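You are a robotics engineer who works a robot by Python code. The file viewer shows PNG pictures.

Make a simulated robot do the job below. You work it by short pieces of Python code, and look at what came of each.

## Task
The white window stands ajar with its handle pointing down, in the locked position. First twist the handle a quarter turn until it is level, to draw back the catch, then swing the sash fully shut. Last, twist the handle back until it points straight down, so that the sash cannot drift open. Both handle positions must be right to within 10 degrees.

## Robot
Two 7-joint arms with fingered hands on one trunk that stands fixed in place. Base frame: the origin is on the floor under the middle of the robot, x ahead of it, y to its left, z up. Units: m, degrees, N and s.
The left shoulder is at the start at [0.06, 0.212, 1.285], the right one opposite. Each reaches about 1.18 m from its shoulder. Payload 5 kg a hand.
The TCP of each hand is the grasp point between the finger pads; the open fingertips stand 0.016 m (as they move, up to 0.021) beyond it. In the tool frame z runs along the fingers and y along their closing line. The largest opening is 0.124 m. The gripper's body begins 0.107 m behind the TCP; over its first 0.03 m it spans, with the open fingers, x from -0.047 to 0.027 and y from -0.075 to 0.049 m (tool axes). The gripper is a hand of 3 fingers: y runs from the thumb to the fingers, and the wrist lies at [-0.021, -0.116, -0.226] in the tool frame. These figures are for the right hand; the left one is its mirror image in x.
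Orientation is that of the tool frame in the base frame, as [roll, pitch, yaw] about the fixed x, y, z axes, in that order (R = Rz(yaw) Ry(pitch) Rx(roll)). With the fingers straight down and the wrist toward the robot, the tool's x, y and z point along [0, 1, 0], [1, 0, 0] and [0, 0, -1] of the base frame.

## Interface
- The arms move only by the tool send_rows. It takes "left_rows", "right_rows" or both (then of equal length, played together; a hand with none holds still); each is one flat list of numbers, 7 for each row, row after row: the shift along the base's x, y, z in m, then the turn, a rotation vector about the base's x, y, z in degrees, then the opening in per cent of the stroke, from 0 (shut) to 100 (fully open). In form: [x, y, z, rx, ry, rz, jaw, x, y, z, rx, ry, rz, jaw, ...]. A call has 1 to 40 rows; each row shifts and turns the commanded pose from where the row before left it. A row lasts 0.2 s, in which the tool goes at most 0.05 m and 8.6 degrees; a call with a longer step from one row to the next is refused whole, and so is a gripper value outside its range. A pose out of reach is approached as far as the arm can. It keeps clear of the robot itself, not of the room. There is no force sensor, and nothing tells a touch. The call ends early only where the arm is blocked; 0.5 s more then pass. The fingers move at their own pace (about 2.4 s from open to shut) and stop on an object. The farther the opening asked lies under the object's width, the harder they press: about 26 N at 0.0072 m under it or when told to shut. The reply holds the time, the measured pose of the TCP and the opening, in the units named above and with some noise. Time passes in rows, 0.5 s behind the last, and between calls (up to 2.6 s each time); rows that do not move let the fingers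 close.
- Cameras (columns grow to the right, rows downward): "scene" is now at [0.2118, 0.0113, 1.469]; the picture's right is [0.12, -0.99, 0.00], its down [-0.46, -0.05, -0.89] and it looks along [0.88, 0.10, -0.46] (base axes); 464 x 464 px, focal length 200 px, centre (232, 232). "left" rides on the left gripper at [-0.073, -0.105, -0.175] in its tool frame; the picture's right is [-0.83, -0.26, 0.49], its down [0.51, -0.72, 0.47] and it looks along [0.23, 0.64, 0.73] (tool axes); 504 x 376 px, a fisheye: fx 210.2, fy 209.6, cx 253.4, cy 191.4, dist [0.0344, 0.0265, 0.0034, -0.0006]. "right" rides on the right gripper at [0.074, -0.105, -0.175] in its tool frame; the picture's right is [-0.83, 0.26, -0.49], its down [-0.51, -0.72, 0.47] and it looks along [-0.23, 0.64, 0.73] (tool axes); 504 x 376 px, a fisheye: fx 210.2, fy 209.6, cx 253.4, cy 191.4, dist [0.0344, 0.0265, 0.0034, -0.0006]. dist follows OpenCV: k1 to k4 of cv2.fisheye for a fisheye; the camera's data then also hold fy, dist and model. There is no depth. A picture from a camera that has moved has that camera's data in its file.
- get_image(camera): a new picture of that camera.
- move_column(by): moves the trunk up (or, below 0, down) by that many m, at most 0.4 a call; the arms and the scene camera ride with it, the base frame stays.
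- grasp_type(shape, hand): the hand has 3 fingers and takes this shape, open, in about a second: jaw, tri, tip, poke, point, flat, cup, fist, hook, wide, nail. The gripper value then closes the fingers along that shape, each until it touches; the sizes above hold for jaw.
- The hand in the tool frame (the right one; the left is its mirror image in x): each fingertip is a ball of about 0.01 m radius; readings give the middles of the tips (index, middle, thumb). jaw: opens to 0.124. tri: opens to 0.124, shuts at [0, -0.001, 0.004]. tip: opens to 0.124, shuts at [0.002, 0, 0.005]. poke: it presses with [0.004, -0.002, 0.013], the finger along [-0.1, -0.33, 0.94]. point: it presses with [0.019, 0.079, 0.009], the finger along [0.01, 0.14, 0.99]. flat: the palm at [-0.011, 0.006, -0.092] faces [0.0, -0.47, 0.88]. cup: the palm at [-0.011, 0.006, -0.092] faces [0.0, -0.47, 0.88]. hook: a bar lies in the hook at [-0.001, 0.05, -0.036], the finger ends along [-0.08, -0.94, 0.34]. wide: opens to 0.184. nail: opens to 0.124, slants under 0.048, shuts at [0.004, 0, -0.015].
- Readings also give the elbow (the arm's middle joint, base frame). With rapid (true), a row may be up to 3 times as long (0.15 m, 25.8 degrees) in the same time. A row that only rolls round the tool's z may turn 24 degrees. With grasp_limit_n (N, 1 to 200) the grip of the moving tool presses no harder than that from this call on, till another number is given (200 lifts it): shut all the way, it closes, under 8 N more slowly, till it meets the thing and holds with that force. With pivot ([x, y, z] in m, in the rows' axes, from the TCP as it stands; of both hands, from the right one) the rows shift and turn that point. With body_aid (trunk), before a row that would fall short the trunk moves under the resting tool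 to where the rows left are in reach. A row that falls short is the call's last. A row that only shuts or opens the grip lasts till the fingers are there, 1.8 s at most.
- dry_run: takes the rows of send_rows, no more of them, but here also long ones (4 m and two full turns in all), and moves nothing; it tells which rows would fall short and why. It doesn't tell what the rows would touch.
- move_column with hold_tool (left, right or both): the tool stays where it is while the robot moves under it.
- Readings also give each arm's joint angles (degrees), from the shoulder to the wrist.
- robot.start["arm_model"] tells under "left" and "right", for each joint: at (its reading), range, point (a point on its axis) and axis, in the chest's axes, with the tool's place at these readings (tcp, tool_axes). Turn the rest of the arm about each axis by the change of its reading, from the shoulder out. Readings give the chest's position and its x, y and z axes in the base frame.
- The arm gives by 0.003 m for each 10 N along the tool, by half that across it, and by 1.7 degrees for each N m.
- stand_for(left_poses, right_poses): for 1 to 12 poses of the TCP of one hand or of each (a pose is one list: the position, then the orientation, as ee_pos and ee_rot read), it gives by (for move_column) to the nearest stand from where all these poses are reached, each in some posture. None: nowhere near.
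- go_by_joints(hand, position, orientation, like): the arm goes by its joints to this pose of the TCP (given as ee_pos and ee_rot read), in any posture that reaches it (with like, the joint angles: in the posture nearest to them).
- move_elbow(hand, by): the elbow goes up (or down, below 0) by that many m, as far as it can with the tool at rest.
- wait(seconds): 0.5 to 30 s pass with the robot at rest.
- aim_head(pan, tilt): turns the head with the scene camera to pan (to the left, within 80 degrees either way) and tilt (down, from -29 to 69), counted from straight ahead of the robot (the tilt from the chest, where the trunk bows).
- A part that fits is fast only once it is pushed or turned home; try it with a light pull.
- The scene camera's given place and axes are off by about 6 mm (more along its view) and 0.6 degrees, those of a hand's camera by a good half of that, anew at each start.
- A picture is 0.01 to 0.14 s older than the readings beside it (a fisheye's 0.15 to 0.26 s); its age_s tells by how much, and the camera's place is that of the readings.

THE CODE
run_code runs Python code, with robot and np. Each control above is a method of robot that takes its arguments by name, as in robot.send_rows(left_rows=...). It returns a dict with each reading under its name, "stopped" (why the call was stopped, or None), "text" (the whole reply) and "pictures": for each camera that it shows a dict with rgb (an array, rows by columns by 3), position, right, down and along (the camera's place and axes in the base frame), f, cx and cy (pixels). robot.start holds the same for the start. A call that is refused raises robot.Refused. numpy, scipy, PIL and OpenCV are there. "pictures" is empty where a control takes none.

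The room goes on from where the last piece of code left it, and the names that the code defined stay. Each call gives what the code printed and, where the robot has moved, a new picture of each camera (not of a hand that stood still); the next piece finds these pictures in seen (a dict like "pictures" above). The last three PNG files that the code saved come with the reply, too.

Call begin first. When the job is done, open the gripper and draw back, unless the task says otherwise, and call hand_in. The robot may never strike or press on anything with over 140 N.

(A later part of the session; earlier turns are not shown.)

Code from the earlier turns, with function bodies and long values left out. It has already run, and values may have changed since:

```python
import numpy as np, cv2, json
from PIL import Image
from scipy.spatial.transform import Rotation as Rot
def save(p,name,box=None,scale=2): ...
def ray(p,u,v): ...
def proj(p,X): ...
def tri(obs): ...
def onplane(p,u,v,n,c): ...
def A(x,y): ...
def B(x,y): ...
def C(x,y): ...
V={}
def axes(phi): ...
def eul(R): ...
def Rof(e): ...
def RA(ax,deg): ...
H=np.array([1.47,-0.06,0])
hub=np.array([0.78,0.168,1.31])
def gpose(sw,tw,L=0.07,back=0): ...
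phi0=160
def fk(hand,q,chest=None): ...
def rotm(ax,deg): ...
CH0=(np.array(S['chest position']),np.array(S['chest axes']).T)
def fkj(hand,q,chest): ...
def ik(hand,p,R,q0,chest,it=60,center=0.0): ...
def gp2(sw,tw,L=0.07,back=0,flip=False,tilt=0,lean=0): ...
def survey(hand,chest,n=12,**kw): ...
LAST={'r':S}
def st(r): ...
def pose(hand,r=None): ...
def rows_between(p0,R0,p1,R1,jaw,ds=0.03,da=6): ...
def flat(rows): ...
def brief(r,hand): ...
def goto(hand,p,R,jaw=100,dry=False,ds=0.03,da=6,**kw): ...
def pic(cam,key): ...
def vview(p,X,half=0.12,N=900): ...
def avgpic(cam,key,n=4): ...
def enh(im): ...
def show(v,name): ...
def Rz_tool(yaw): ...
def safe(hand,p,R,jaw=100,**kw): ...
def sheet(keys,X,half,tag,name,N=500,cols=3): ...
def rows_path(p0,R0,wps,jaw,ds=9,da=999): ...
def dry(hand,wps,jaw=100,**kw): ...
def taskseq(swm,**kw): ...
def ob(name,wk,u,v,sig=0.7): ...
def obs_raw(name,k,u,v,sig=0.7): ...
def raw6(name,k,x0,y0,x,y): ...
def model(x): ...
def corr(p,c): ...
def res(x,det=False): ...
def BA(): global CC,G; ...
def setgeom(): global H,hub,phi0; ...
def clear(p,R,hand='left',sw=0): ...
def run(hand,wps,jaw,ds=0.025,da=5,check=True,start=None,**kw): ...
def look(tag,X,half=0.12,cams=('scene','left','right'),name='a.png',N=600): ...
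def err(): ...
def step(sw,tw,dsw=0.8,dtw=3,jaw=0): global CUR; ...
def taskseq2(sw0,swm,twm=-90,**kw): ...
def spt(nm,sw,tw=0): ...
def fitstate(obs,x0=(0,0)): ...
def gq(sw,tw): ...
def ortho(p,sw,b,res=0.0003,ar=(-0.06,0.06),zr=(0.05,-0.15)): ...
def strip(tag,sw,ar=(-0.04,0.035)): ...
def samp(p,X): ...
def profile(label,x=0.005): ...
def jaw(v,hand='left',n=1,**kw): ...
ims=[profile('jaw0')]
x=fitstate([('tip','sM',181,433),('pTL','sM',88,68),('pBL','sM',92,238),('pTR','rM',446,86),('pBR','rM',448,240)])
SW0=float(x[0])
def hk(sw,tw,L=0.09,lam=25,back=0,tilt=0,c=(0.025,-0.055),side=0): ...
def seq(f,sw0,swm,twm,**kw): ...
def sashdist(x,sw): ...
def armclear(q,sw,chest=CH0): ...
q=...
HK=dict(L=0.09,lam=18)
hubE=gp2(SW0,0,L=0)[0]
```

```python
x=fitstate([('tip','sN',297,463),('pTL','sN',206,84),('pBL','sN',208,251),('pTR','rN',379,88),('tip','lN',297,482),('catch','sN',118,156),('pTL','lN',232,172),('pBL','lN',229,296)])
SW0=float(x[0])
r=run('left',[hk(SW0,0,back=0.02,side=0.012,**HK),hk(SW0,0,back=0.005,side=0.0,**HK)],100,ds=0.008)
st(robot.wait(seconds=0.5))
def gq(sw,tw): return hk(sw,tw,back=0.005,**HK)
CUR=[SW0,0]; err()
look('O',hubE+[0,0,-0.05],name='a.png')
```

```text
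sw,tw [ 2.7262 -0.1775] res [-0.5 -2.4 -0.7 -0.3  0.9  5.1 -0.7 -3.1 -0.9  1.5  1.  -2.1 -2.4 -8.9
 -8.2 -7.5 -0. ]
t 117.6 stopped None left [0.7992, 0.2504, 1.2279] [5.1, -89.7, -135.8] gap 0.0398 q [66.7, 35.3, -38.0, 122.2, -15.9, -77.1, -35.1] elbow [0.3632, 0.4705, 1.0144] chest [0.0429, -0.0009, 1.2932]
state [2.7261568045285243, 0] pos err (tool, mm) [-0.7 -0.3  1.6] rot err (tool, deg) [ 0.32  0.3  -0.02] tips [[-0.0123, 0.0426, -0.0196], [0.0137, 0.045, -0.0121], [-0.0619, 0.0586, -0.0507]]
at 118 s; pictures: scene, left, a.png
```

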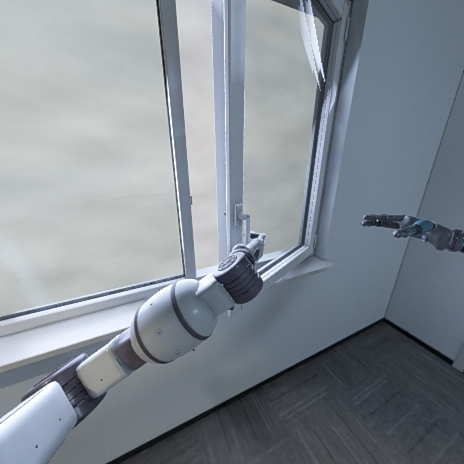

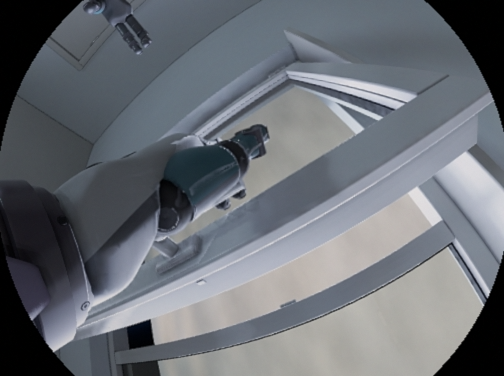

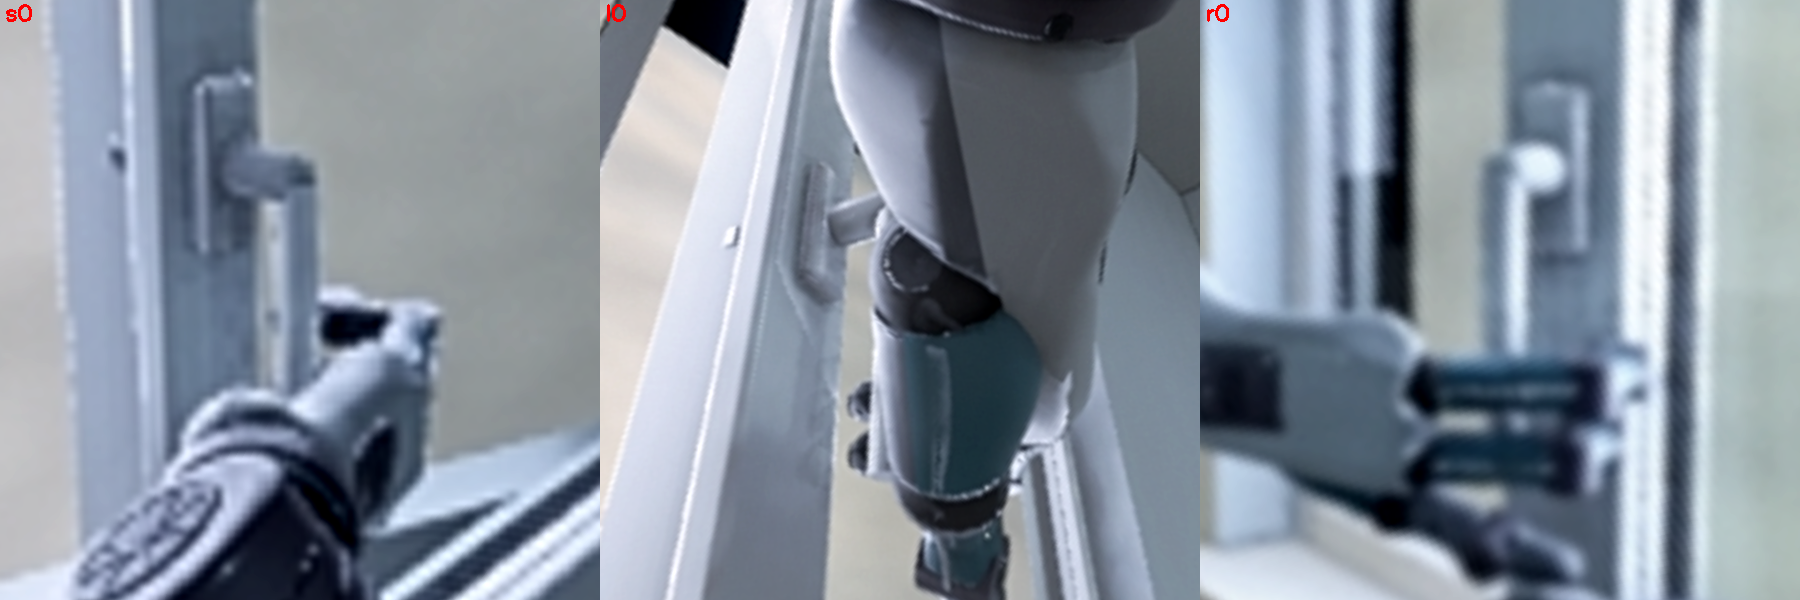

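```python
p_prev=gq(*CUR); p_new=hk(SW0,0,back=0.002,side=-0.012,**HK)
r=run('left',[p_new],100,ds=0.005,start=p_prev)
for v in (75,55,40):
    r=jaw(v); print(v,r['left_finger_gap'],r['left_fingertips'],r['left_ee_pos'])
look('P',hubE+[0,0,-0.05],name='a.png')
```

```text
t 119.0 stopped None left [0.788, 0.2577, 1.2267] [7.8, -89.7, -138.4] gap 0.0398 q [65.9, 36.4, -37.3, 123.8, -15.3, -77.5, -35.1] elbow [0.3501, 0.4775, 1.0143] chest [0.0428, -0.0008, 1.2932]
75 0.0301 [[-0.0112, 0.0259, -0.0289], [0.0142, 0.0288, -0.0229], [-0.0617, 0.0587, -0.0522]] [0.7882, 0.2577, 1.2268]
55 0.0212 [[-0.0108, 0.0167, -0.038], [0.0144, 0.0163, -0.0325], [-0.0553, 0.0627, -0.0523]] [0.7892, 0.257, 1.2276]
40 0.0172 [[-0.0114, 0.015, -0.0412], [0.0133, 0.0113, -0.0401], [-0.0497, 0.0644, -0.0539]] [0.7902, 0.2568, 1.228]
at 122 s; pictures: scene, left, a.png
```

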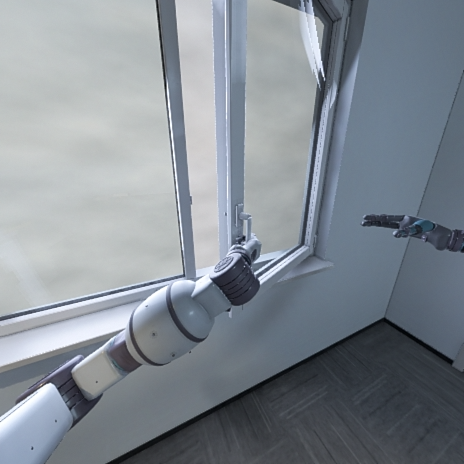

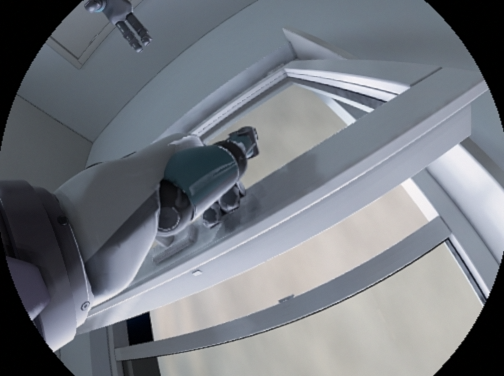

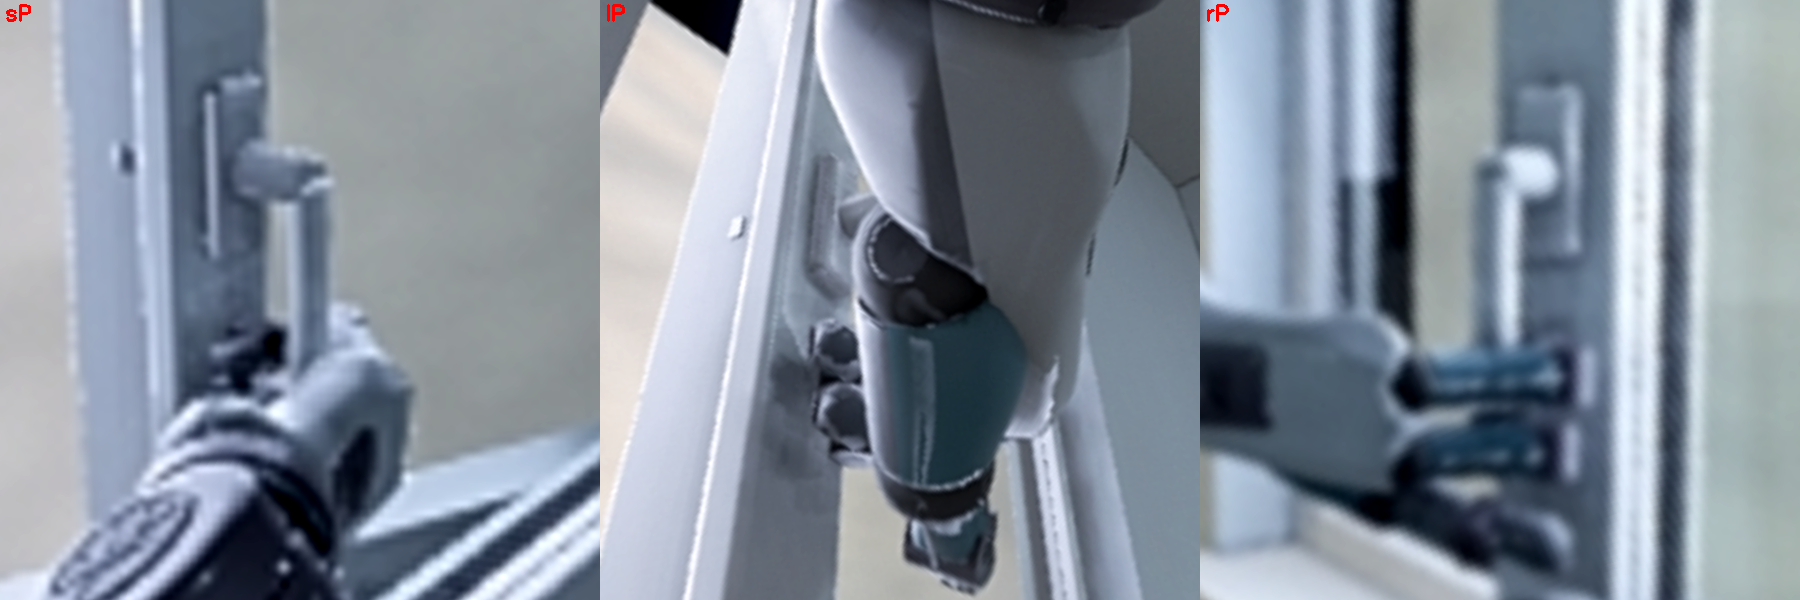

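```python
p_prev=p_new; p_new=hk(SW0,0,back=0.002,side=-0.002,**HK)
r=run('left',[p_new],30,ds=0.0025,start=p_prev); print(r['left_fingertips'])
for v in (15,0):
    r=jaw(v); print(v,r['left_finger_gap'],r['left_fingertips'],r['left_ee_pos'])
SIDE=-0.002; BACK=0.002
def gq(sw,tw): return hk(sw,tw,back=BACK,side=SIDE,**HK)
st(robot.wait(seconds=0.5)); err()
look('Q',hubE+[0,0,-0.05],name='a.png')
```

```text
t 123.4 stopped None left [0.7971, 0.2545, 1.2279] [2.1, -89.7, -132.6] gap 0.012 q [66.5, 35.6, -37.7, 122.3, -15.8, -76.9, -35.1] elbow [0.3598, 0.468, 1.0147] chest [0.0413, -0.0013, 1.2924]
[[-0.0112, 0.0116, -0.0469], [0.0142, 0.0078, -0.0472], [-0.0497, 0.0644, -0.0539]]
15 0.0087 [[-0.0106, 0.0075, -0.0515], [0.0146, 0.0056, -0.0539], [-0.0511, 0.0642, -0.0526]] [0.7984, 0.2537, 1.227]
0 0.0054 [[-0.0108, 0.0072, -0.0556], [0.0148, 0.0048, -0.059], [-0.0501, 0.0638, -0.0541]] [0.8004, 0.2539, 1.227]
state [2.7261568045285243, 0] pos err (tool, mm) [-1.5  3.3  3.1] rot err (tool, deg) [1.32 0.1  0.  ] tips [[-0.0103, 0.0072, -0.059], [0.0139, 0.0061, -0.0638], [-0.0488, 0.0643, -0.0535]]
at 126 s; pictures: scene, left, a.png
```

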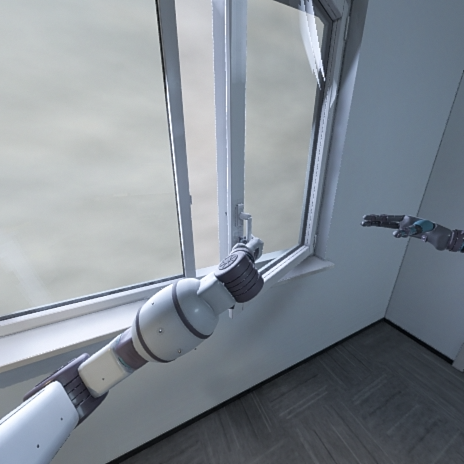

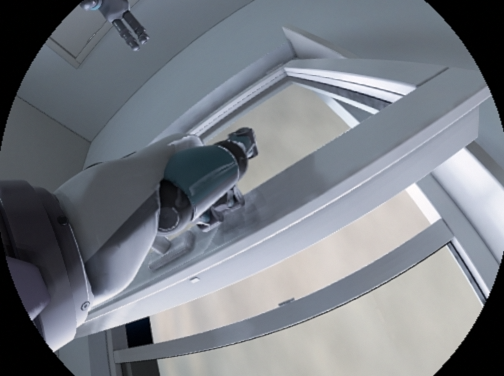

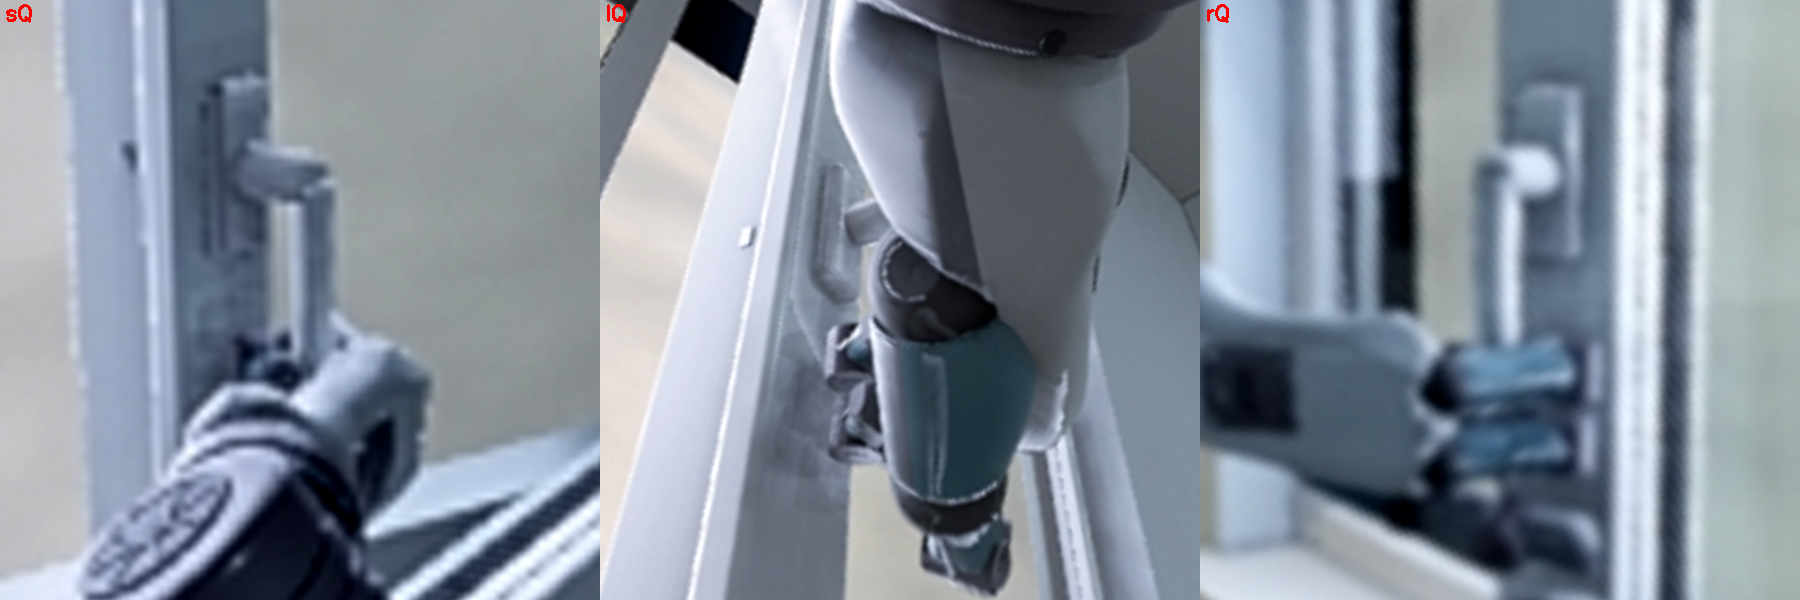

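```python
p_prev=gq(*CUR); SIDE=0.003
r=run('left',[gq(*CUR)],0,ds=0.0025,start=p_prev); st(robot.wait(seconds=0.5))
def lag():
    p,R=pose('left'); pm,Rm=gq(*CUR); c=np.array([0,0.025,-0.057])
    d=(p+R@c)-(pm+Rm@c); s,n=axes(phi0-CUR[0]); T=RA(n,-CUR[1]); t=T@(-s); rad=T@np.array([0,0,-1.])
    return np.array([d@t,d@rad,d@n])*1000
def err():
    p,R=pose('left'); pm,Rm=gq(*CUR)
    print('  state',np.round(CUR,2),'lag tang/rad/n mm',np.round(lag(),1),'rot',np.round(Rm.T@Rot.from_matrix(R@Rm.T).as_rotvec(degrees=True),2),'tips',LAST['r']['left_fingertips'][:2],'chest',LAST['r']['chest position'])
def brief(r,hand):
    if r['stopped']: print('STOPPED',r['stopped'])
err(); l0=lag()[0]
def rstrip(tag,sw,cam='right',ar=(-0.04,0.035),zr=(0.05,-0.15)):
    k=cam[0]+tag; avgpic(cam,k,2)
    im=enh(ortho(corr(V[k],CC[cam]),sw,0.040,res=0.00025,ar=ar,zr=zr)).copy(); cv2.putText(im,k,(5,20),cv2.FONT_HERSHEY_SIMPLEX,0.7,(255,0,0),2); im[::8,int(-ar[0]/0.00025)]=[255,0,0]; return im
ims=[rstrip('h0',SW0-.45)]
for tw in (-2,-3.5,-5,-6.5,-8):
    step(SW0,tw,dtw=0.8); ims.append(rstrip('h%g'%tw,SW0-.45))
    if abs(lag()[0]-l0)>6.8: break
Image.fromarray(np.hstack(ims)).save('a.png')
```

```text
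t 126.6 stopped None left [0.8061, 0.2519, 1.2262] [66.4, -89.9, 164.1] gap 0.0009 q [67.1, 34.5, -38.0, 121.0, -16.6, -77.5, -35.1] elbow [0.365, 0.4663, 1.0133] chest [0.0429, -0.0006, 1.2929]
  state [2.73 0.  ] lag tang/rad/n mm [4.7 2.1 2.3] rot [ 1.52 -0.07  0.07] tips [[-0.0113, 0.0051, -0.0653], [0.0139, 0.0041, -0.0687]] chest [0.0432, -0.0008, 1.2929]
  state [ 2.73 -2.  ] lag tang/rad/n mm [8.8 2.3 2.5] rot [ 2.11 -0.12 -0.15] tips [[-0.0105, 0.0024, -0.0661], [0.0134, 0.0026, -0.0699]] chest [0.0443, -0.0013, 1.2937]
  state [ 2.73 -3.5 ] lag tang/rad/n mm [11.9  1.5  4.1] rot [ 2.71 -0.15 -0.15] tips [[-0.0107, 0.0039, -0.0662], [0.0144, 0.0022, -0.071]] chest [0.0452, -0.0015, 1.2916]
at 130 s; pictures: scene, left, a.png
```

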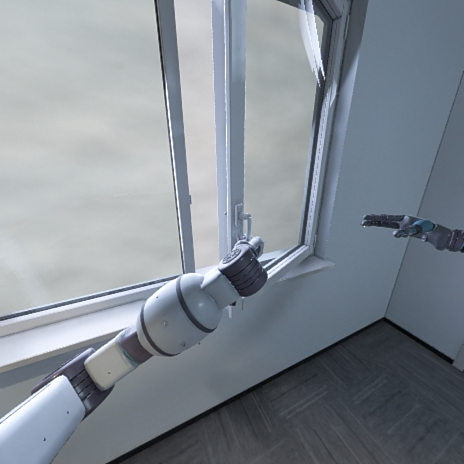

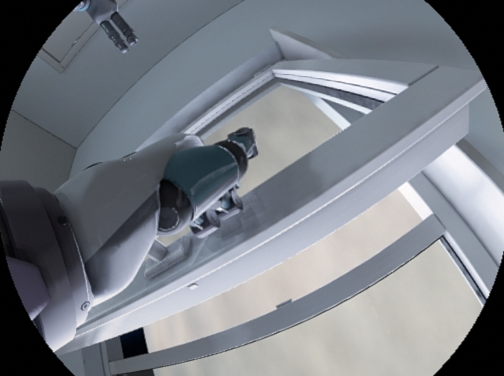

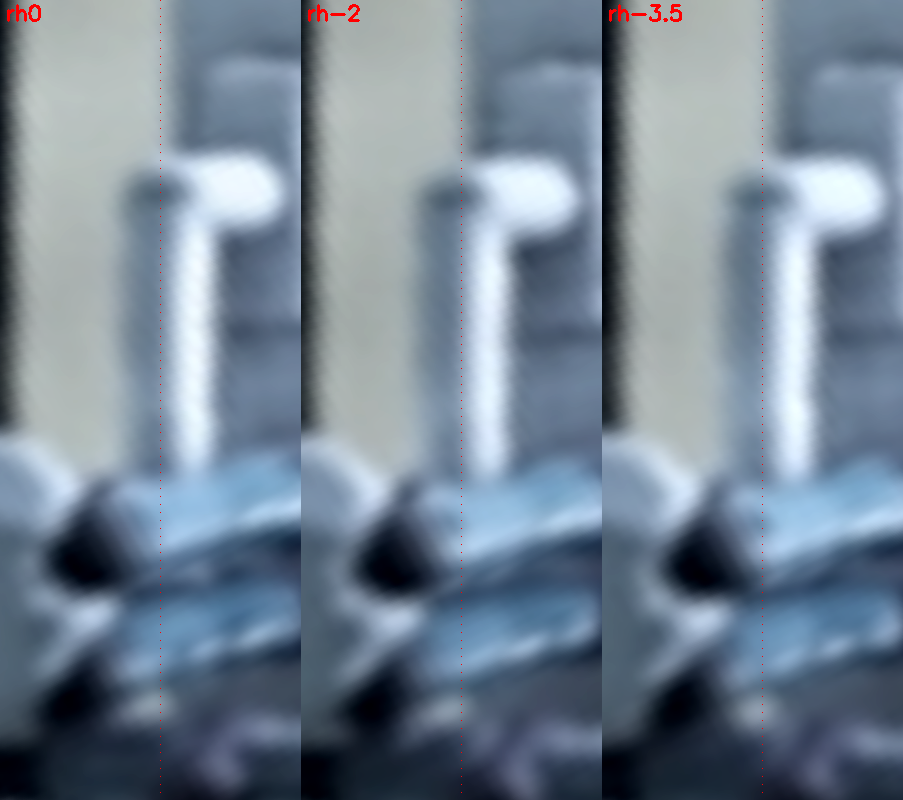

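```python
def force():
    p,R=pose('left'); pm,Rm=gq(*CUR); rx=(Rm.T@Rot.from_matrix(R@Rm.T).as_rotvec(degrees=True))[0]
    return (rx-0.3)/1.7/0.062
ims=[]
for tw in (0,3,6,8.5,11,13.5,16):
    step(SW0,tw,dtw=1.0); F=force(); print('     F',round(F,1),'gap',LAST['r']['left_finger_gap'])
    if tw>0: ims.append(rstrip('h%g'%tw,SW0-.45))
    if abs(F)>45 or abs(lag()[0])>17 or LAST['r']['left_fingertips'][0][2]>-0.045: break
Image.fromarray(np.hstack(ims)).save('a.png')
look('R',hubE+[0,0,-0.05],name='b.png')
```

```text
state [2.73 0.  ] lag tang/rad/n mm [7.9 2.  3.1] rot [ 1.72 -0.09  0.49] tips [[-0.011, 0.002, -0.0677], [0.0144, 0.0022, -0.071]] chest [0.0442, -0.0017, 1.2934]
     F 13.4 gap 0.0
  state [2.73 3.  ] lag tang/rad/n mm [7.  2.5 2. ] rot [1.51 0.27 0.54] tips [[-0.0123, -0.0008, -0.0708], [0.014, 0.0012, -0.0745]] chest [0.0432, -0.001, 1.2922]
     F 11.4 gap 0.0
  state [2.73 6.  ] lag tang/rad/n mm [4.8 2.6 3.3] rot [1.19 0.26 0.73] tips [[-0.0109, -0.0028, -0.0751], [0.0149, -0.0008, -0.0758]] chest [0.043, -0.0009, 1.2922]
     F 8.5 gap 0.0
  state [2.73 8.5 ] lag tang/rad/n mm [2.4 2.2 1.1] rot [ 0.91 -0.21  0.88] tips [[-0.0112, -0.0057, -0.0778], [0.0145, -0.0026, -0.0785]] chest [0.0426, -0.0015, 1.2928]
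     F 5.8 gap 0.0
  state [ 2.73 11.  ] lag tang/rad/n mm [-0.7  2.2  0.5] rot [-0.1  -0.31  1.48] tips [[-0.0109, -0.0066, -0.0776], [0.0144, -0.0021, -0.0783]] chest [0.0415, -0.0007, 1.2919]
     F -3.8 gap 0.0
  state [ 2.73 13.5 ] lag tang/rad/n mm [-2.6  2.7  0.9] rot [-1.09 -0.49  1.73] tips [[-0.0102, -0.0058, -0.0786], [0.0144, -0.0021, -0.0783]] chest [0.0404, 0.0002, 1.2918]
     F -13.2 gap 0.0
  state [ 2.73 16.  ] lag tang/rad/n mm [-6.6  1.  -0.6] rot [-1.71 -0.53  2.15] tips [[-0.0099, -0.0067, -0.0795], [0.0144, -0.0021, -0.0783]] chest [0.0391, 0.0014, 1.2934]
     F -19.1 gap 0.0
at 140 s; pictures: scene, right, left, a.png, b.png
```

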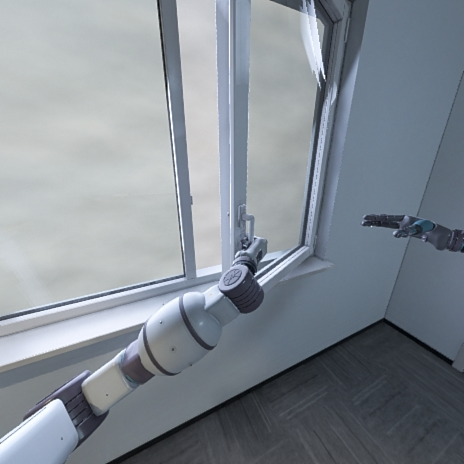

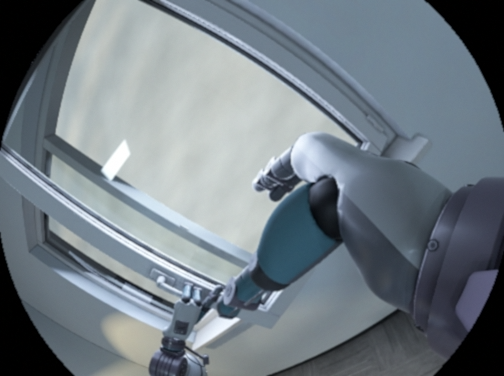

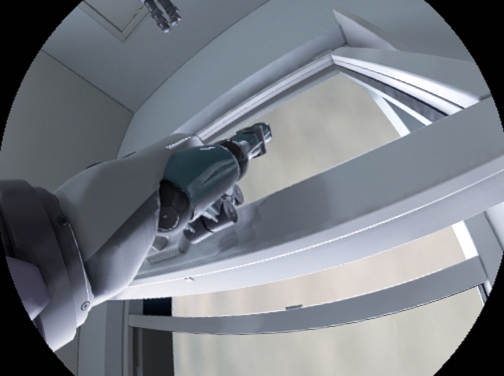

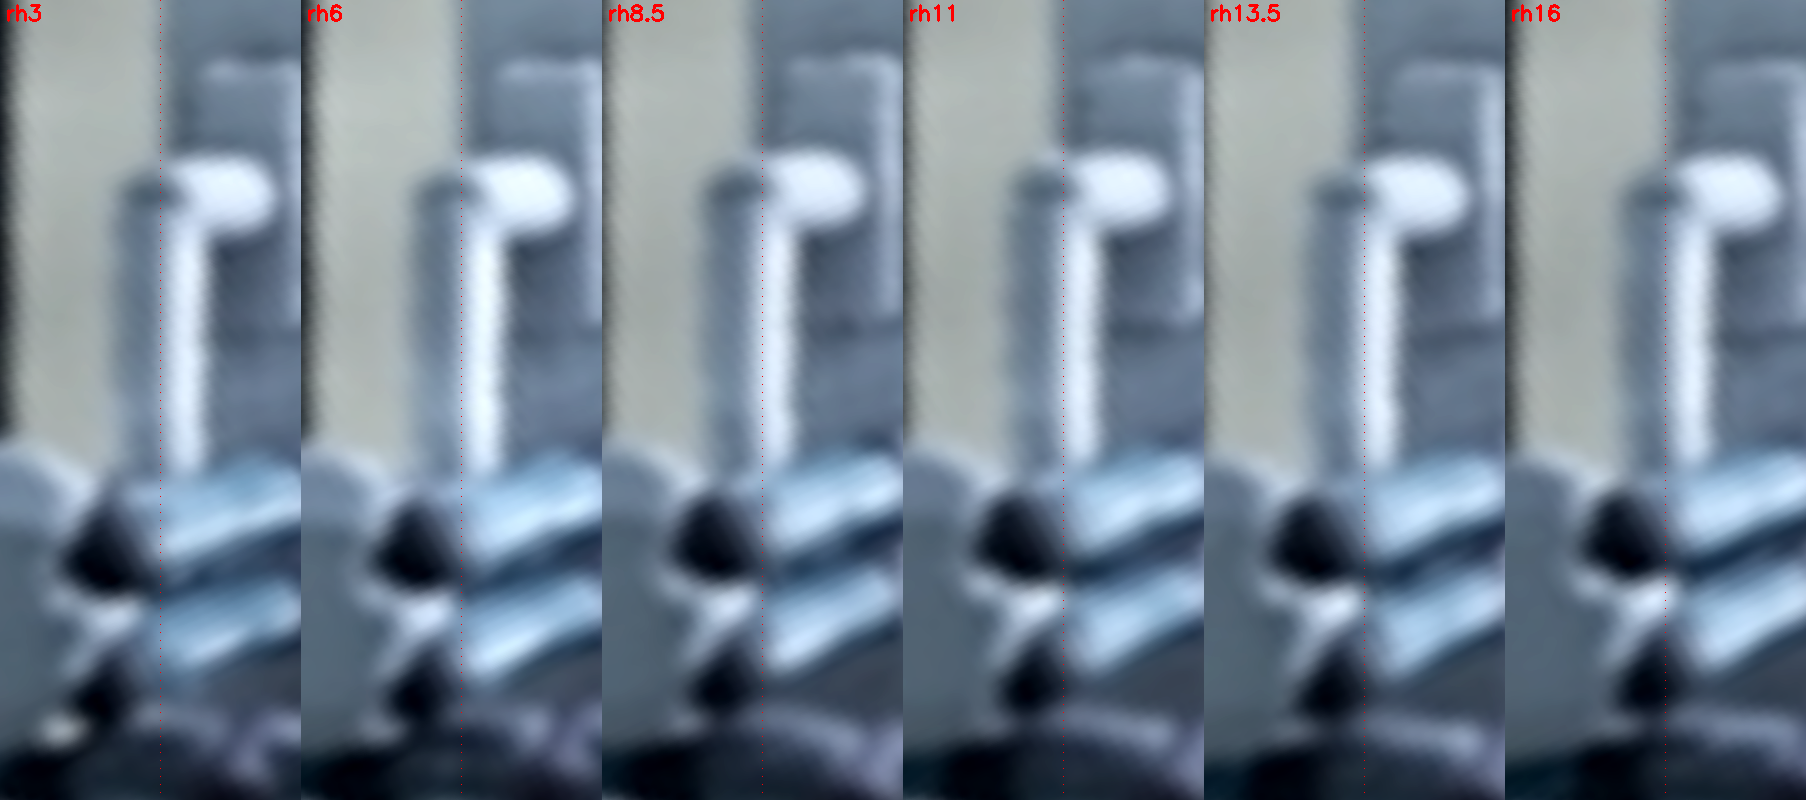

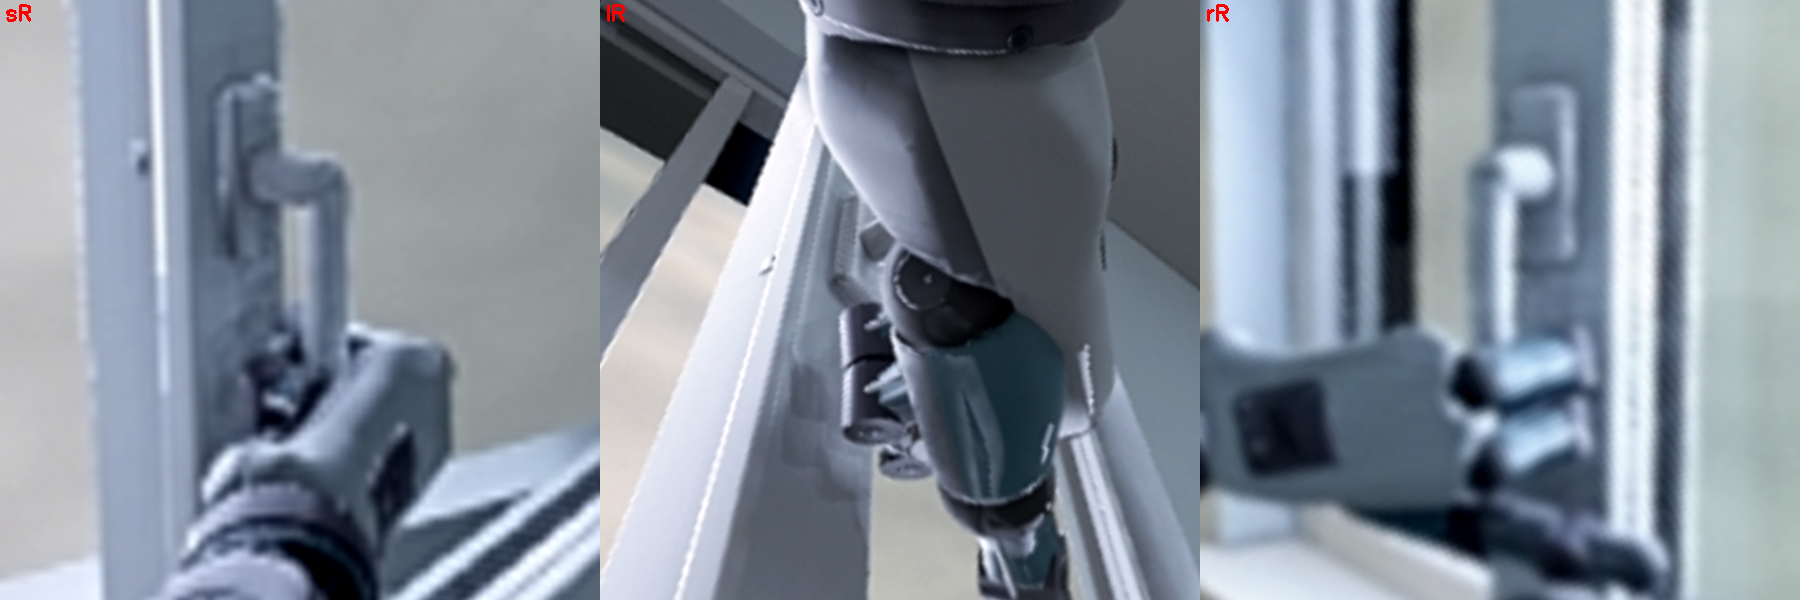

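```python
x=fitstate([('pTL','sR',231,90),('pBL','sR',232,260),('catch','sR',141,157),('pTR','rR',365,90),('pBR','rR',367,258)])
SW1=float(x[0])
p,R=pose('left')
for L in (0.075,0.09,0.105):
    print(L,R.T@(gp2(SW1,0,L=L)[0]-p))
```

```text
sw,tw [1.8217 0.    ] res [-2.2 -2.2 -0.4  1.9 -2.2  2.  -1.6 -5.2 -4.5  2.1  0. ]
0.075 [ 0.0181  0.0118 -0.0693]
0.09 [ 0.0036  0.0085 -0.0705]
0.105 [-0.011   0.0051 -0.0718]
at 140 s; pictures: none, as the robot has not moved
```

```python
p_prev=gq(*CUR)
CL=(0.009,-0.070); HK=dict(L=0.092,lam=18)
def gq(sw,tw): return hk(sw,tw,c=CL,**HK)
CUR=[SW1,3]
print('shift of lever point',(gq(*CUR)[0]+gq(*CUR)[1]@[0,*CL])-(p_prev[0]+p_prev[1]@[0,*CL]))
r=run('left',[gq(*CUR)],0,ds=0.002,da=1.5,start=p_prev); st(robot.wait(seconds=0.5))
def lag():
    p,R=pose('left'); pm,Rm=gq(*CUR); c=np.array([0,*CL])
    d=(p+R@c)-(pm+Rm@c); s,n=axes(phi0-CUR[0]); T=RA(n,-CUR[1]); t=T@(-s); rad=T@np.array([0,0,-1.])
    return np.array([d@t,d@rad,d@n])*1000
def force():
    p,R=pose('left'); pm,Rm=gq(*CUR); rx=(Rm.T@Rot.from_matrix(R@Rm.T).as_rotvec(degrees=True))[0]
    return (rx-0.3)/1.7/0.069
err(); print(force())
ims=[]
for tw in (5.5,8,10,12,14):
    step(SW1,tw,dtw=1.0); F=force(); print('     F',round(F,1),'gap',LAST['r']['left_finger_gap'])
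    ims.append(rstrip('k%g'%tw,SW1))
    if abs(F)>42 or abs(lag()[0])>18 or LAST['r']['left_fingertips'][0][2]>-0.06: break
Image.fromarray(np.hstack(ims)).save('a.png')
look('S',hubE+[0,0,-0.05],name='b.png')
```

```text
shift of lever point [-0.0029  0.001  -0.0007]
  state [1.82 3.  ] lag tang/rad/n mm [-2.3  1.9  0.2] rot [-0.59  0.29  0.  ] tips [[-0.0107, -0.0056, -0.0789], [0.0144, -0.0047, -0.0808]] chest [0.0402, -0.0003, 1.2926]
-7.6269835869542355
  state [1.82 5.5 ] lag tang/rad/n mm [-7.4  2.2  0.7] rot [-1.69 -0.08  0.61] tips [[-0.0106, -0.0059, -0.08], [0.0144, -0.0047, -0.0808]] chest [0.0391, 0.0012, 1.2929]
     F -17.0 gap 0.0
  state [1.82 8.  ] lag tang/rad/n mm [-10.4   1.    0.3] rot [-2.31 -0.09  1.14] tips [[-0.0107, -0.007, -0.0798], [0.0144, -0.0047, -0.0808]] chest [0.0392, 0.0009, 1.2936]
     F -22.2 gap 0.0
  state [ 1.82 10.  ] lag tang/rad/n mm [-11.5   0.3   0.3] rot [-2.31 -0.05  1.05] tips [[-0.0107, -0.007, -0.0798], [0.0144, -0.0047, -0.0808]] chest [0.0391, 0.0008, 1.2936]
     F -22.3 gap 0.0
  state [ 1.82 12.  ] lag tang/rad/n mm [-11.1   0.9  -1.6] rot [-2.41 -0.06  0.94] tips [[-0.0107, -0.007, -0.0798], [0.0144, -0.0047, -0.0808]] chest [0.039, 0.0008, 1.2936]
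     F -23.1 gap 0.0
  state [ 1.82 14.  ] lag tang/rad/n mm [-10.    1.8  -1.1] rot [-2.81 -0.1   0.92] tips [[-0.0107, -0.007, -0.0798], [0.0144, -0.0047, -0.0808]] chest [0.0393, 0.001, 1.2936]
     F -26.5 gap 0.0
at 150 s; pictures: scene, left, a.png, b.png
```

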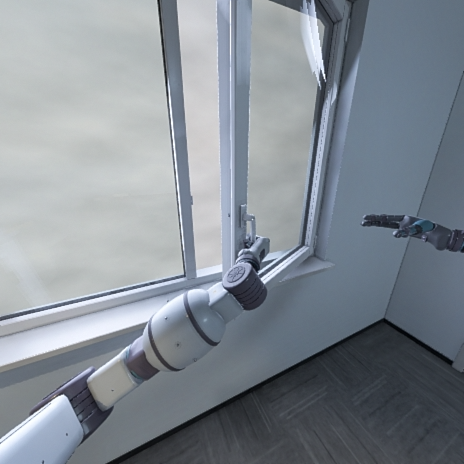

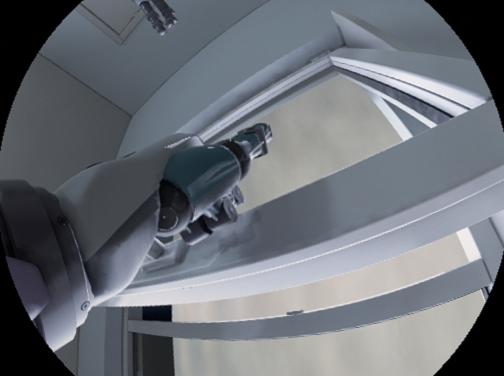

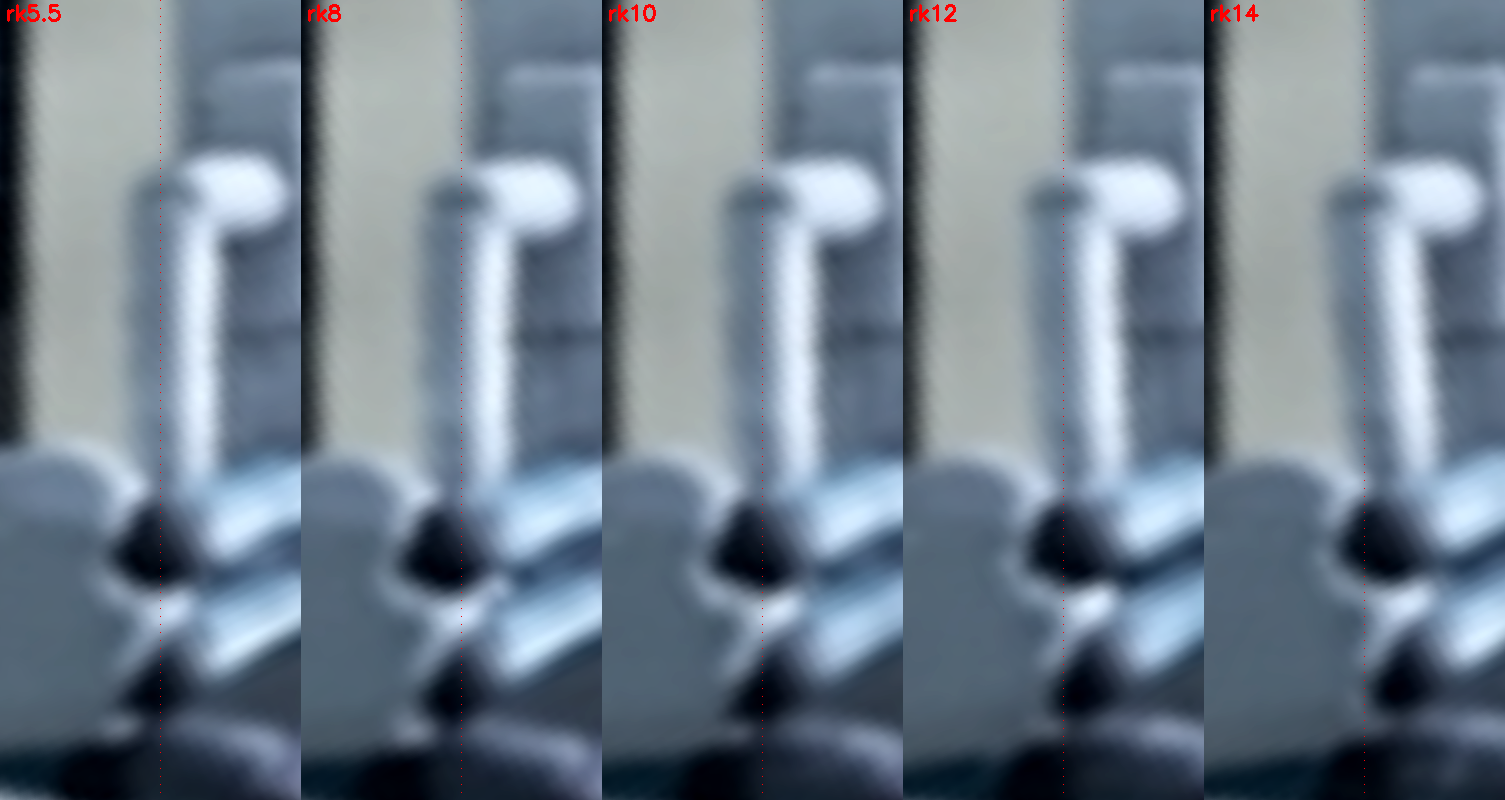

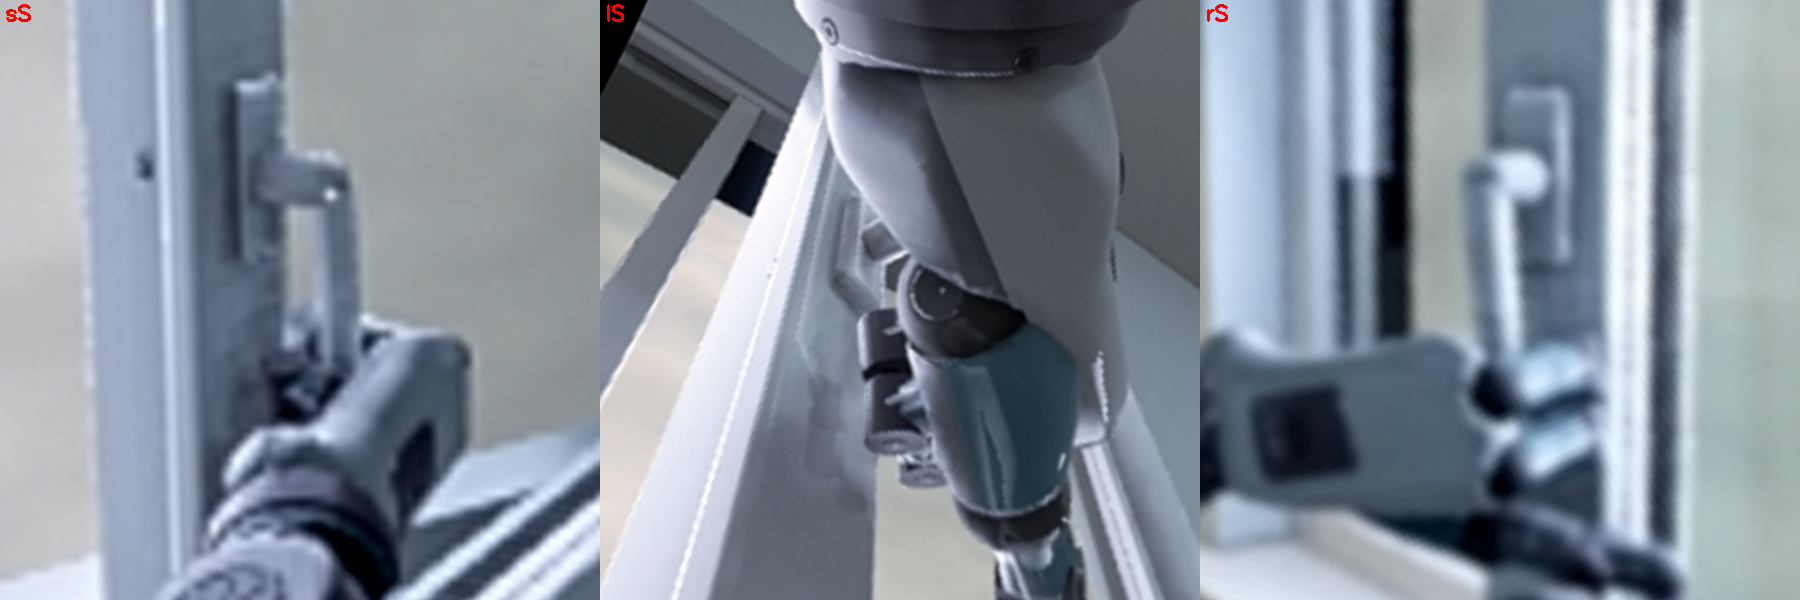

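```python
t=[(SW1,a) for a in (30,45,60,75,97)]+[(SW1+(27.5-SW1)*k,92) for k in (.25,.5,.75,1)]+[(27,a) for a in (75,60,45,30,15,-10)]
print(dry('left',[gq(*x) for x in t],jaw=0))
for tw in (22,35,50,65,80):
    r=step(SW1,tw,dtw=2.0); F=force(); print('     F',round(F,1),'q',LAST['r']['left_joint angles'],armclear(np.array(LAST['r']['left_joint angles']),SW1))
    if r is None or abs(F)>45 or abs(lag()[0])>18: break
hubE=gp2(SW1,0,L=0)[0]
look('T',hubE+[0,0,-0.02],name='b.png')
```

```text
15 rows: every row is in reach
  state [ 1.82 22.  ] lag tang/rad/n mm [-10.9   1.    0.4] rot [-2.54 -0.12  1.23] tips [[-0.0107, -0.007, -0.0798], [0.0144, -0.0047, -0.0808]] chest [0.039, 0.0011, 1.2936]
     F -24.2 q [62.2, 30.1, -36.9, 113.7, -39.2, -59.7, -15.3] {'fore': np.float64(0.185), 'wrist': np.float64(0.136), 'cam': np.float64(0.116)}
  state [ 1.82 35.  ] lag tang/rad/n mm [-10.8   1.4   1.6] rot [-2.58 -0.06  1.04] tips [[-0.011, -0.0075, -0.0814], [0.0144, -0.0047, -0.0808]] chest [0.0401, 0.0016, 1.2924]
     F -24.5 q [61.4, 26.3, -36.4, 107.8, -57.0, -54.6, 1.7] {'fore': np.float64(0.167), 'wrist': np.float64(0.124), 'cam': np.float64(0.103)}
  state [ 1.82 50.  ] lag tang/rad/n mm [-10.2   0.8   0.9] rot [-2.92 -0.71  0.92] tips [[-0.011, -0.0075, -0.0814], [0.0136, -0.0045, -0.0833]] chest [0.0407, 0.0015, 1.2924]
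     F -27.4 q [62.7, 22.4, -36.6, 99.9, -76.9, -54.4, 23.6] {'fore': np.float64(0.15), 'wrist': np.float64(0.116), 'cam': np.float64(0.103)}
  state [ 1.82 65.  ] lag tang/rad/n mm [-12.4   1.    0.6] rot [-2.71 -0.91  1.27] tips [[-0.011, -0.0075, -0.0814], [0.0136, -0.0045, -0.0833]] chest [0.0422, 0.0018, 1.2923]
     F -25.7 q [66.3, 19.3, -38.5, 91.4, -92.1, -61.5, 42.8] {'fore': np.float64(0.138), 'wrist': np.float64(0.117), 'cam': np.float64(0.104)}
  state [ 1.82 80.  ] lag tang/rad/n mm [-12.1   0.4   1.4] rot [-2.69 -1.05  1.54] tips [[-0.011, -0.0075, -0.0814], [0.014, -0.0043, -0.0821]] chest [0.0431, 0.0005, 1.2927]
     F -25.5 q [70.9, 15.9, -40.0, 82.3, -102.2, -71.4, 58.2] {'fore': np.float64(0.129), 'wrist': np.float64(0.117), 'cam': np.float64(0.104)}
at 161 s; pictures: scene, right, left, b.png
```

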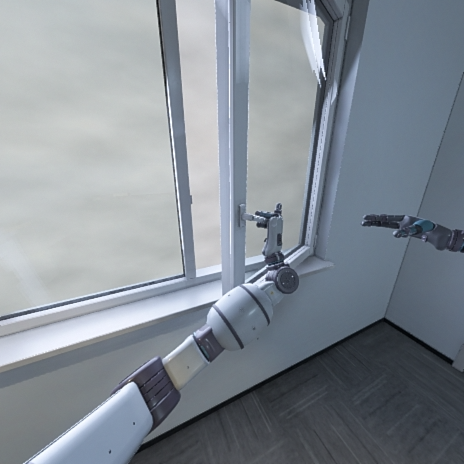

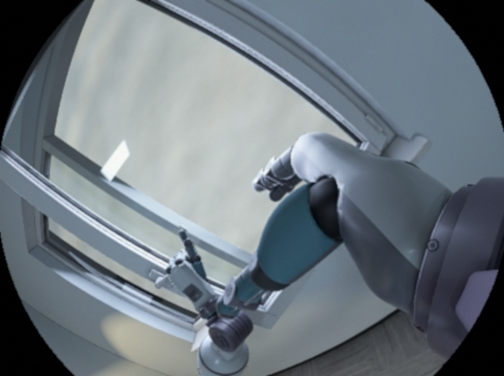

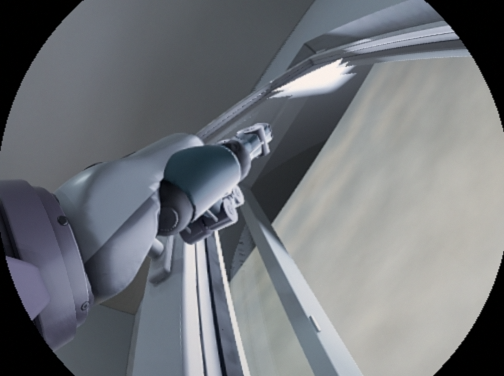

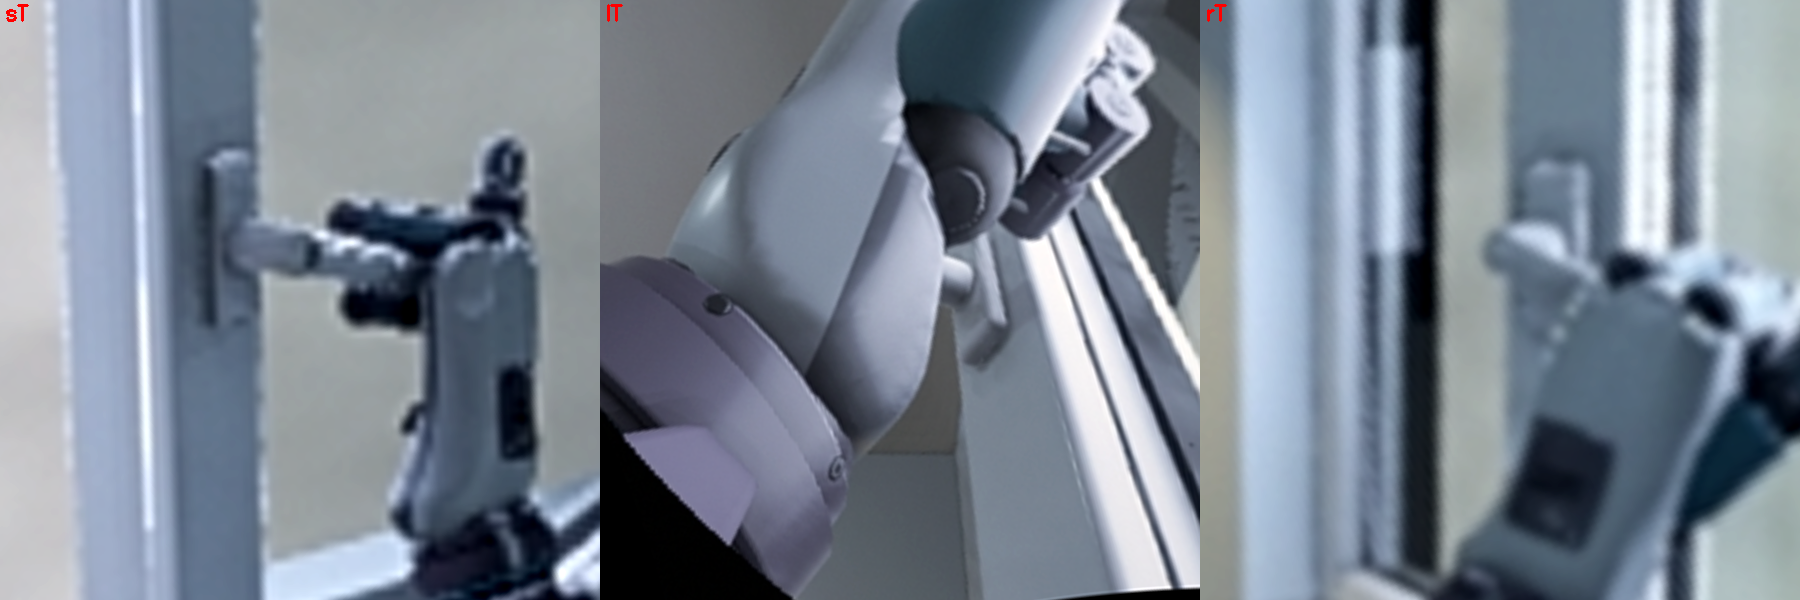

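```python
def angview(tag,sw,name='a.png',cams=('right','scene'),b=0.039):
    ims=[]
    for cam in cams:
        k=cam[0]+tag; avgpic(cam,k,4); res=0.00025
        im=enh(ortho(corr(V[k],CC[cam]),sw,b,res=res,ar=(-0.06,0.15),zr=(0.06,-0.15))).copy(); cv2.putText(im,k,(5,20),cv2.FONT_HERSHEY_SIMPLEX,0.7,(255,0,0),2)
        for a in (-10,0,10,70,80,90,100):
            for rr in np.arange(0,0.13,0.004): cv2.circle(im,(int((0.06+rr*np.sin(np.radians(a)))/res),int((0.06+rr*np.cos(np.radians(a)))/res)),1,(255,0,0) if a in(0,90) else (255,255,0),-1)
        ims.append(im)
    Image.fromarray(np.hstack(ims)).save(name)
for tw in (88,95):
    r=step(SW1,tw,dtw=1.5); F=force(); print('     F',round(F,1),'q',LAST['r']['left_joint angles'])
    if r is None or abs(F)>40 or abs(lag()[0])>16: break
angview('U',SW1)
```

```text
state [ 1.82 88.  ] lag tang/rad/n mm [-11.1   1.6   1.5] rot [-2.93 -1.11  1.09] tips [[-0.011, -0.0075, -0.0814], [0.0138, -0.0037, -0.0833]] chest [0.0449, 0.0009, 1.2917]
     F -27.6 q [73.8, 13.8, -40.2, 77.0, -106.4, -77.5, 65.6]
  state [ 1.82 95.  ] lag tang/rad/n mm [-6.9  1.   2.8] rot [-2.87 -0.6   0.53] tips [[-0.011, -0.0075, -0.0814], [0.0138, -0.0037, -0.0833]] chest [0.0449, 0.0007, 1.293]
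     F -27.0 q [76.5, 11.7, -40.0, 72.4, -109.3, -83.4, 71.5]
at 165 s; pictures: scene, left, a.png
```

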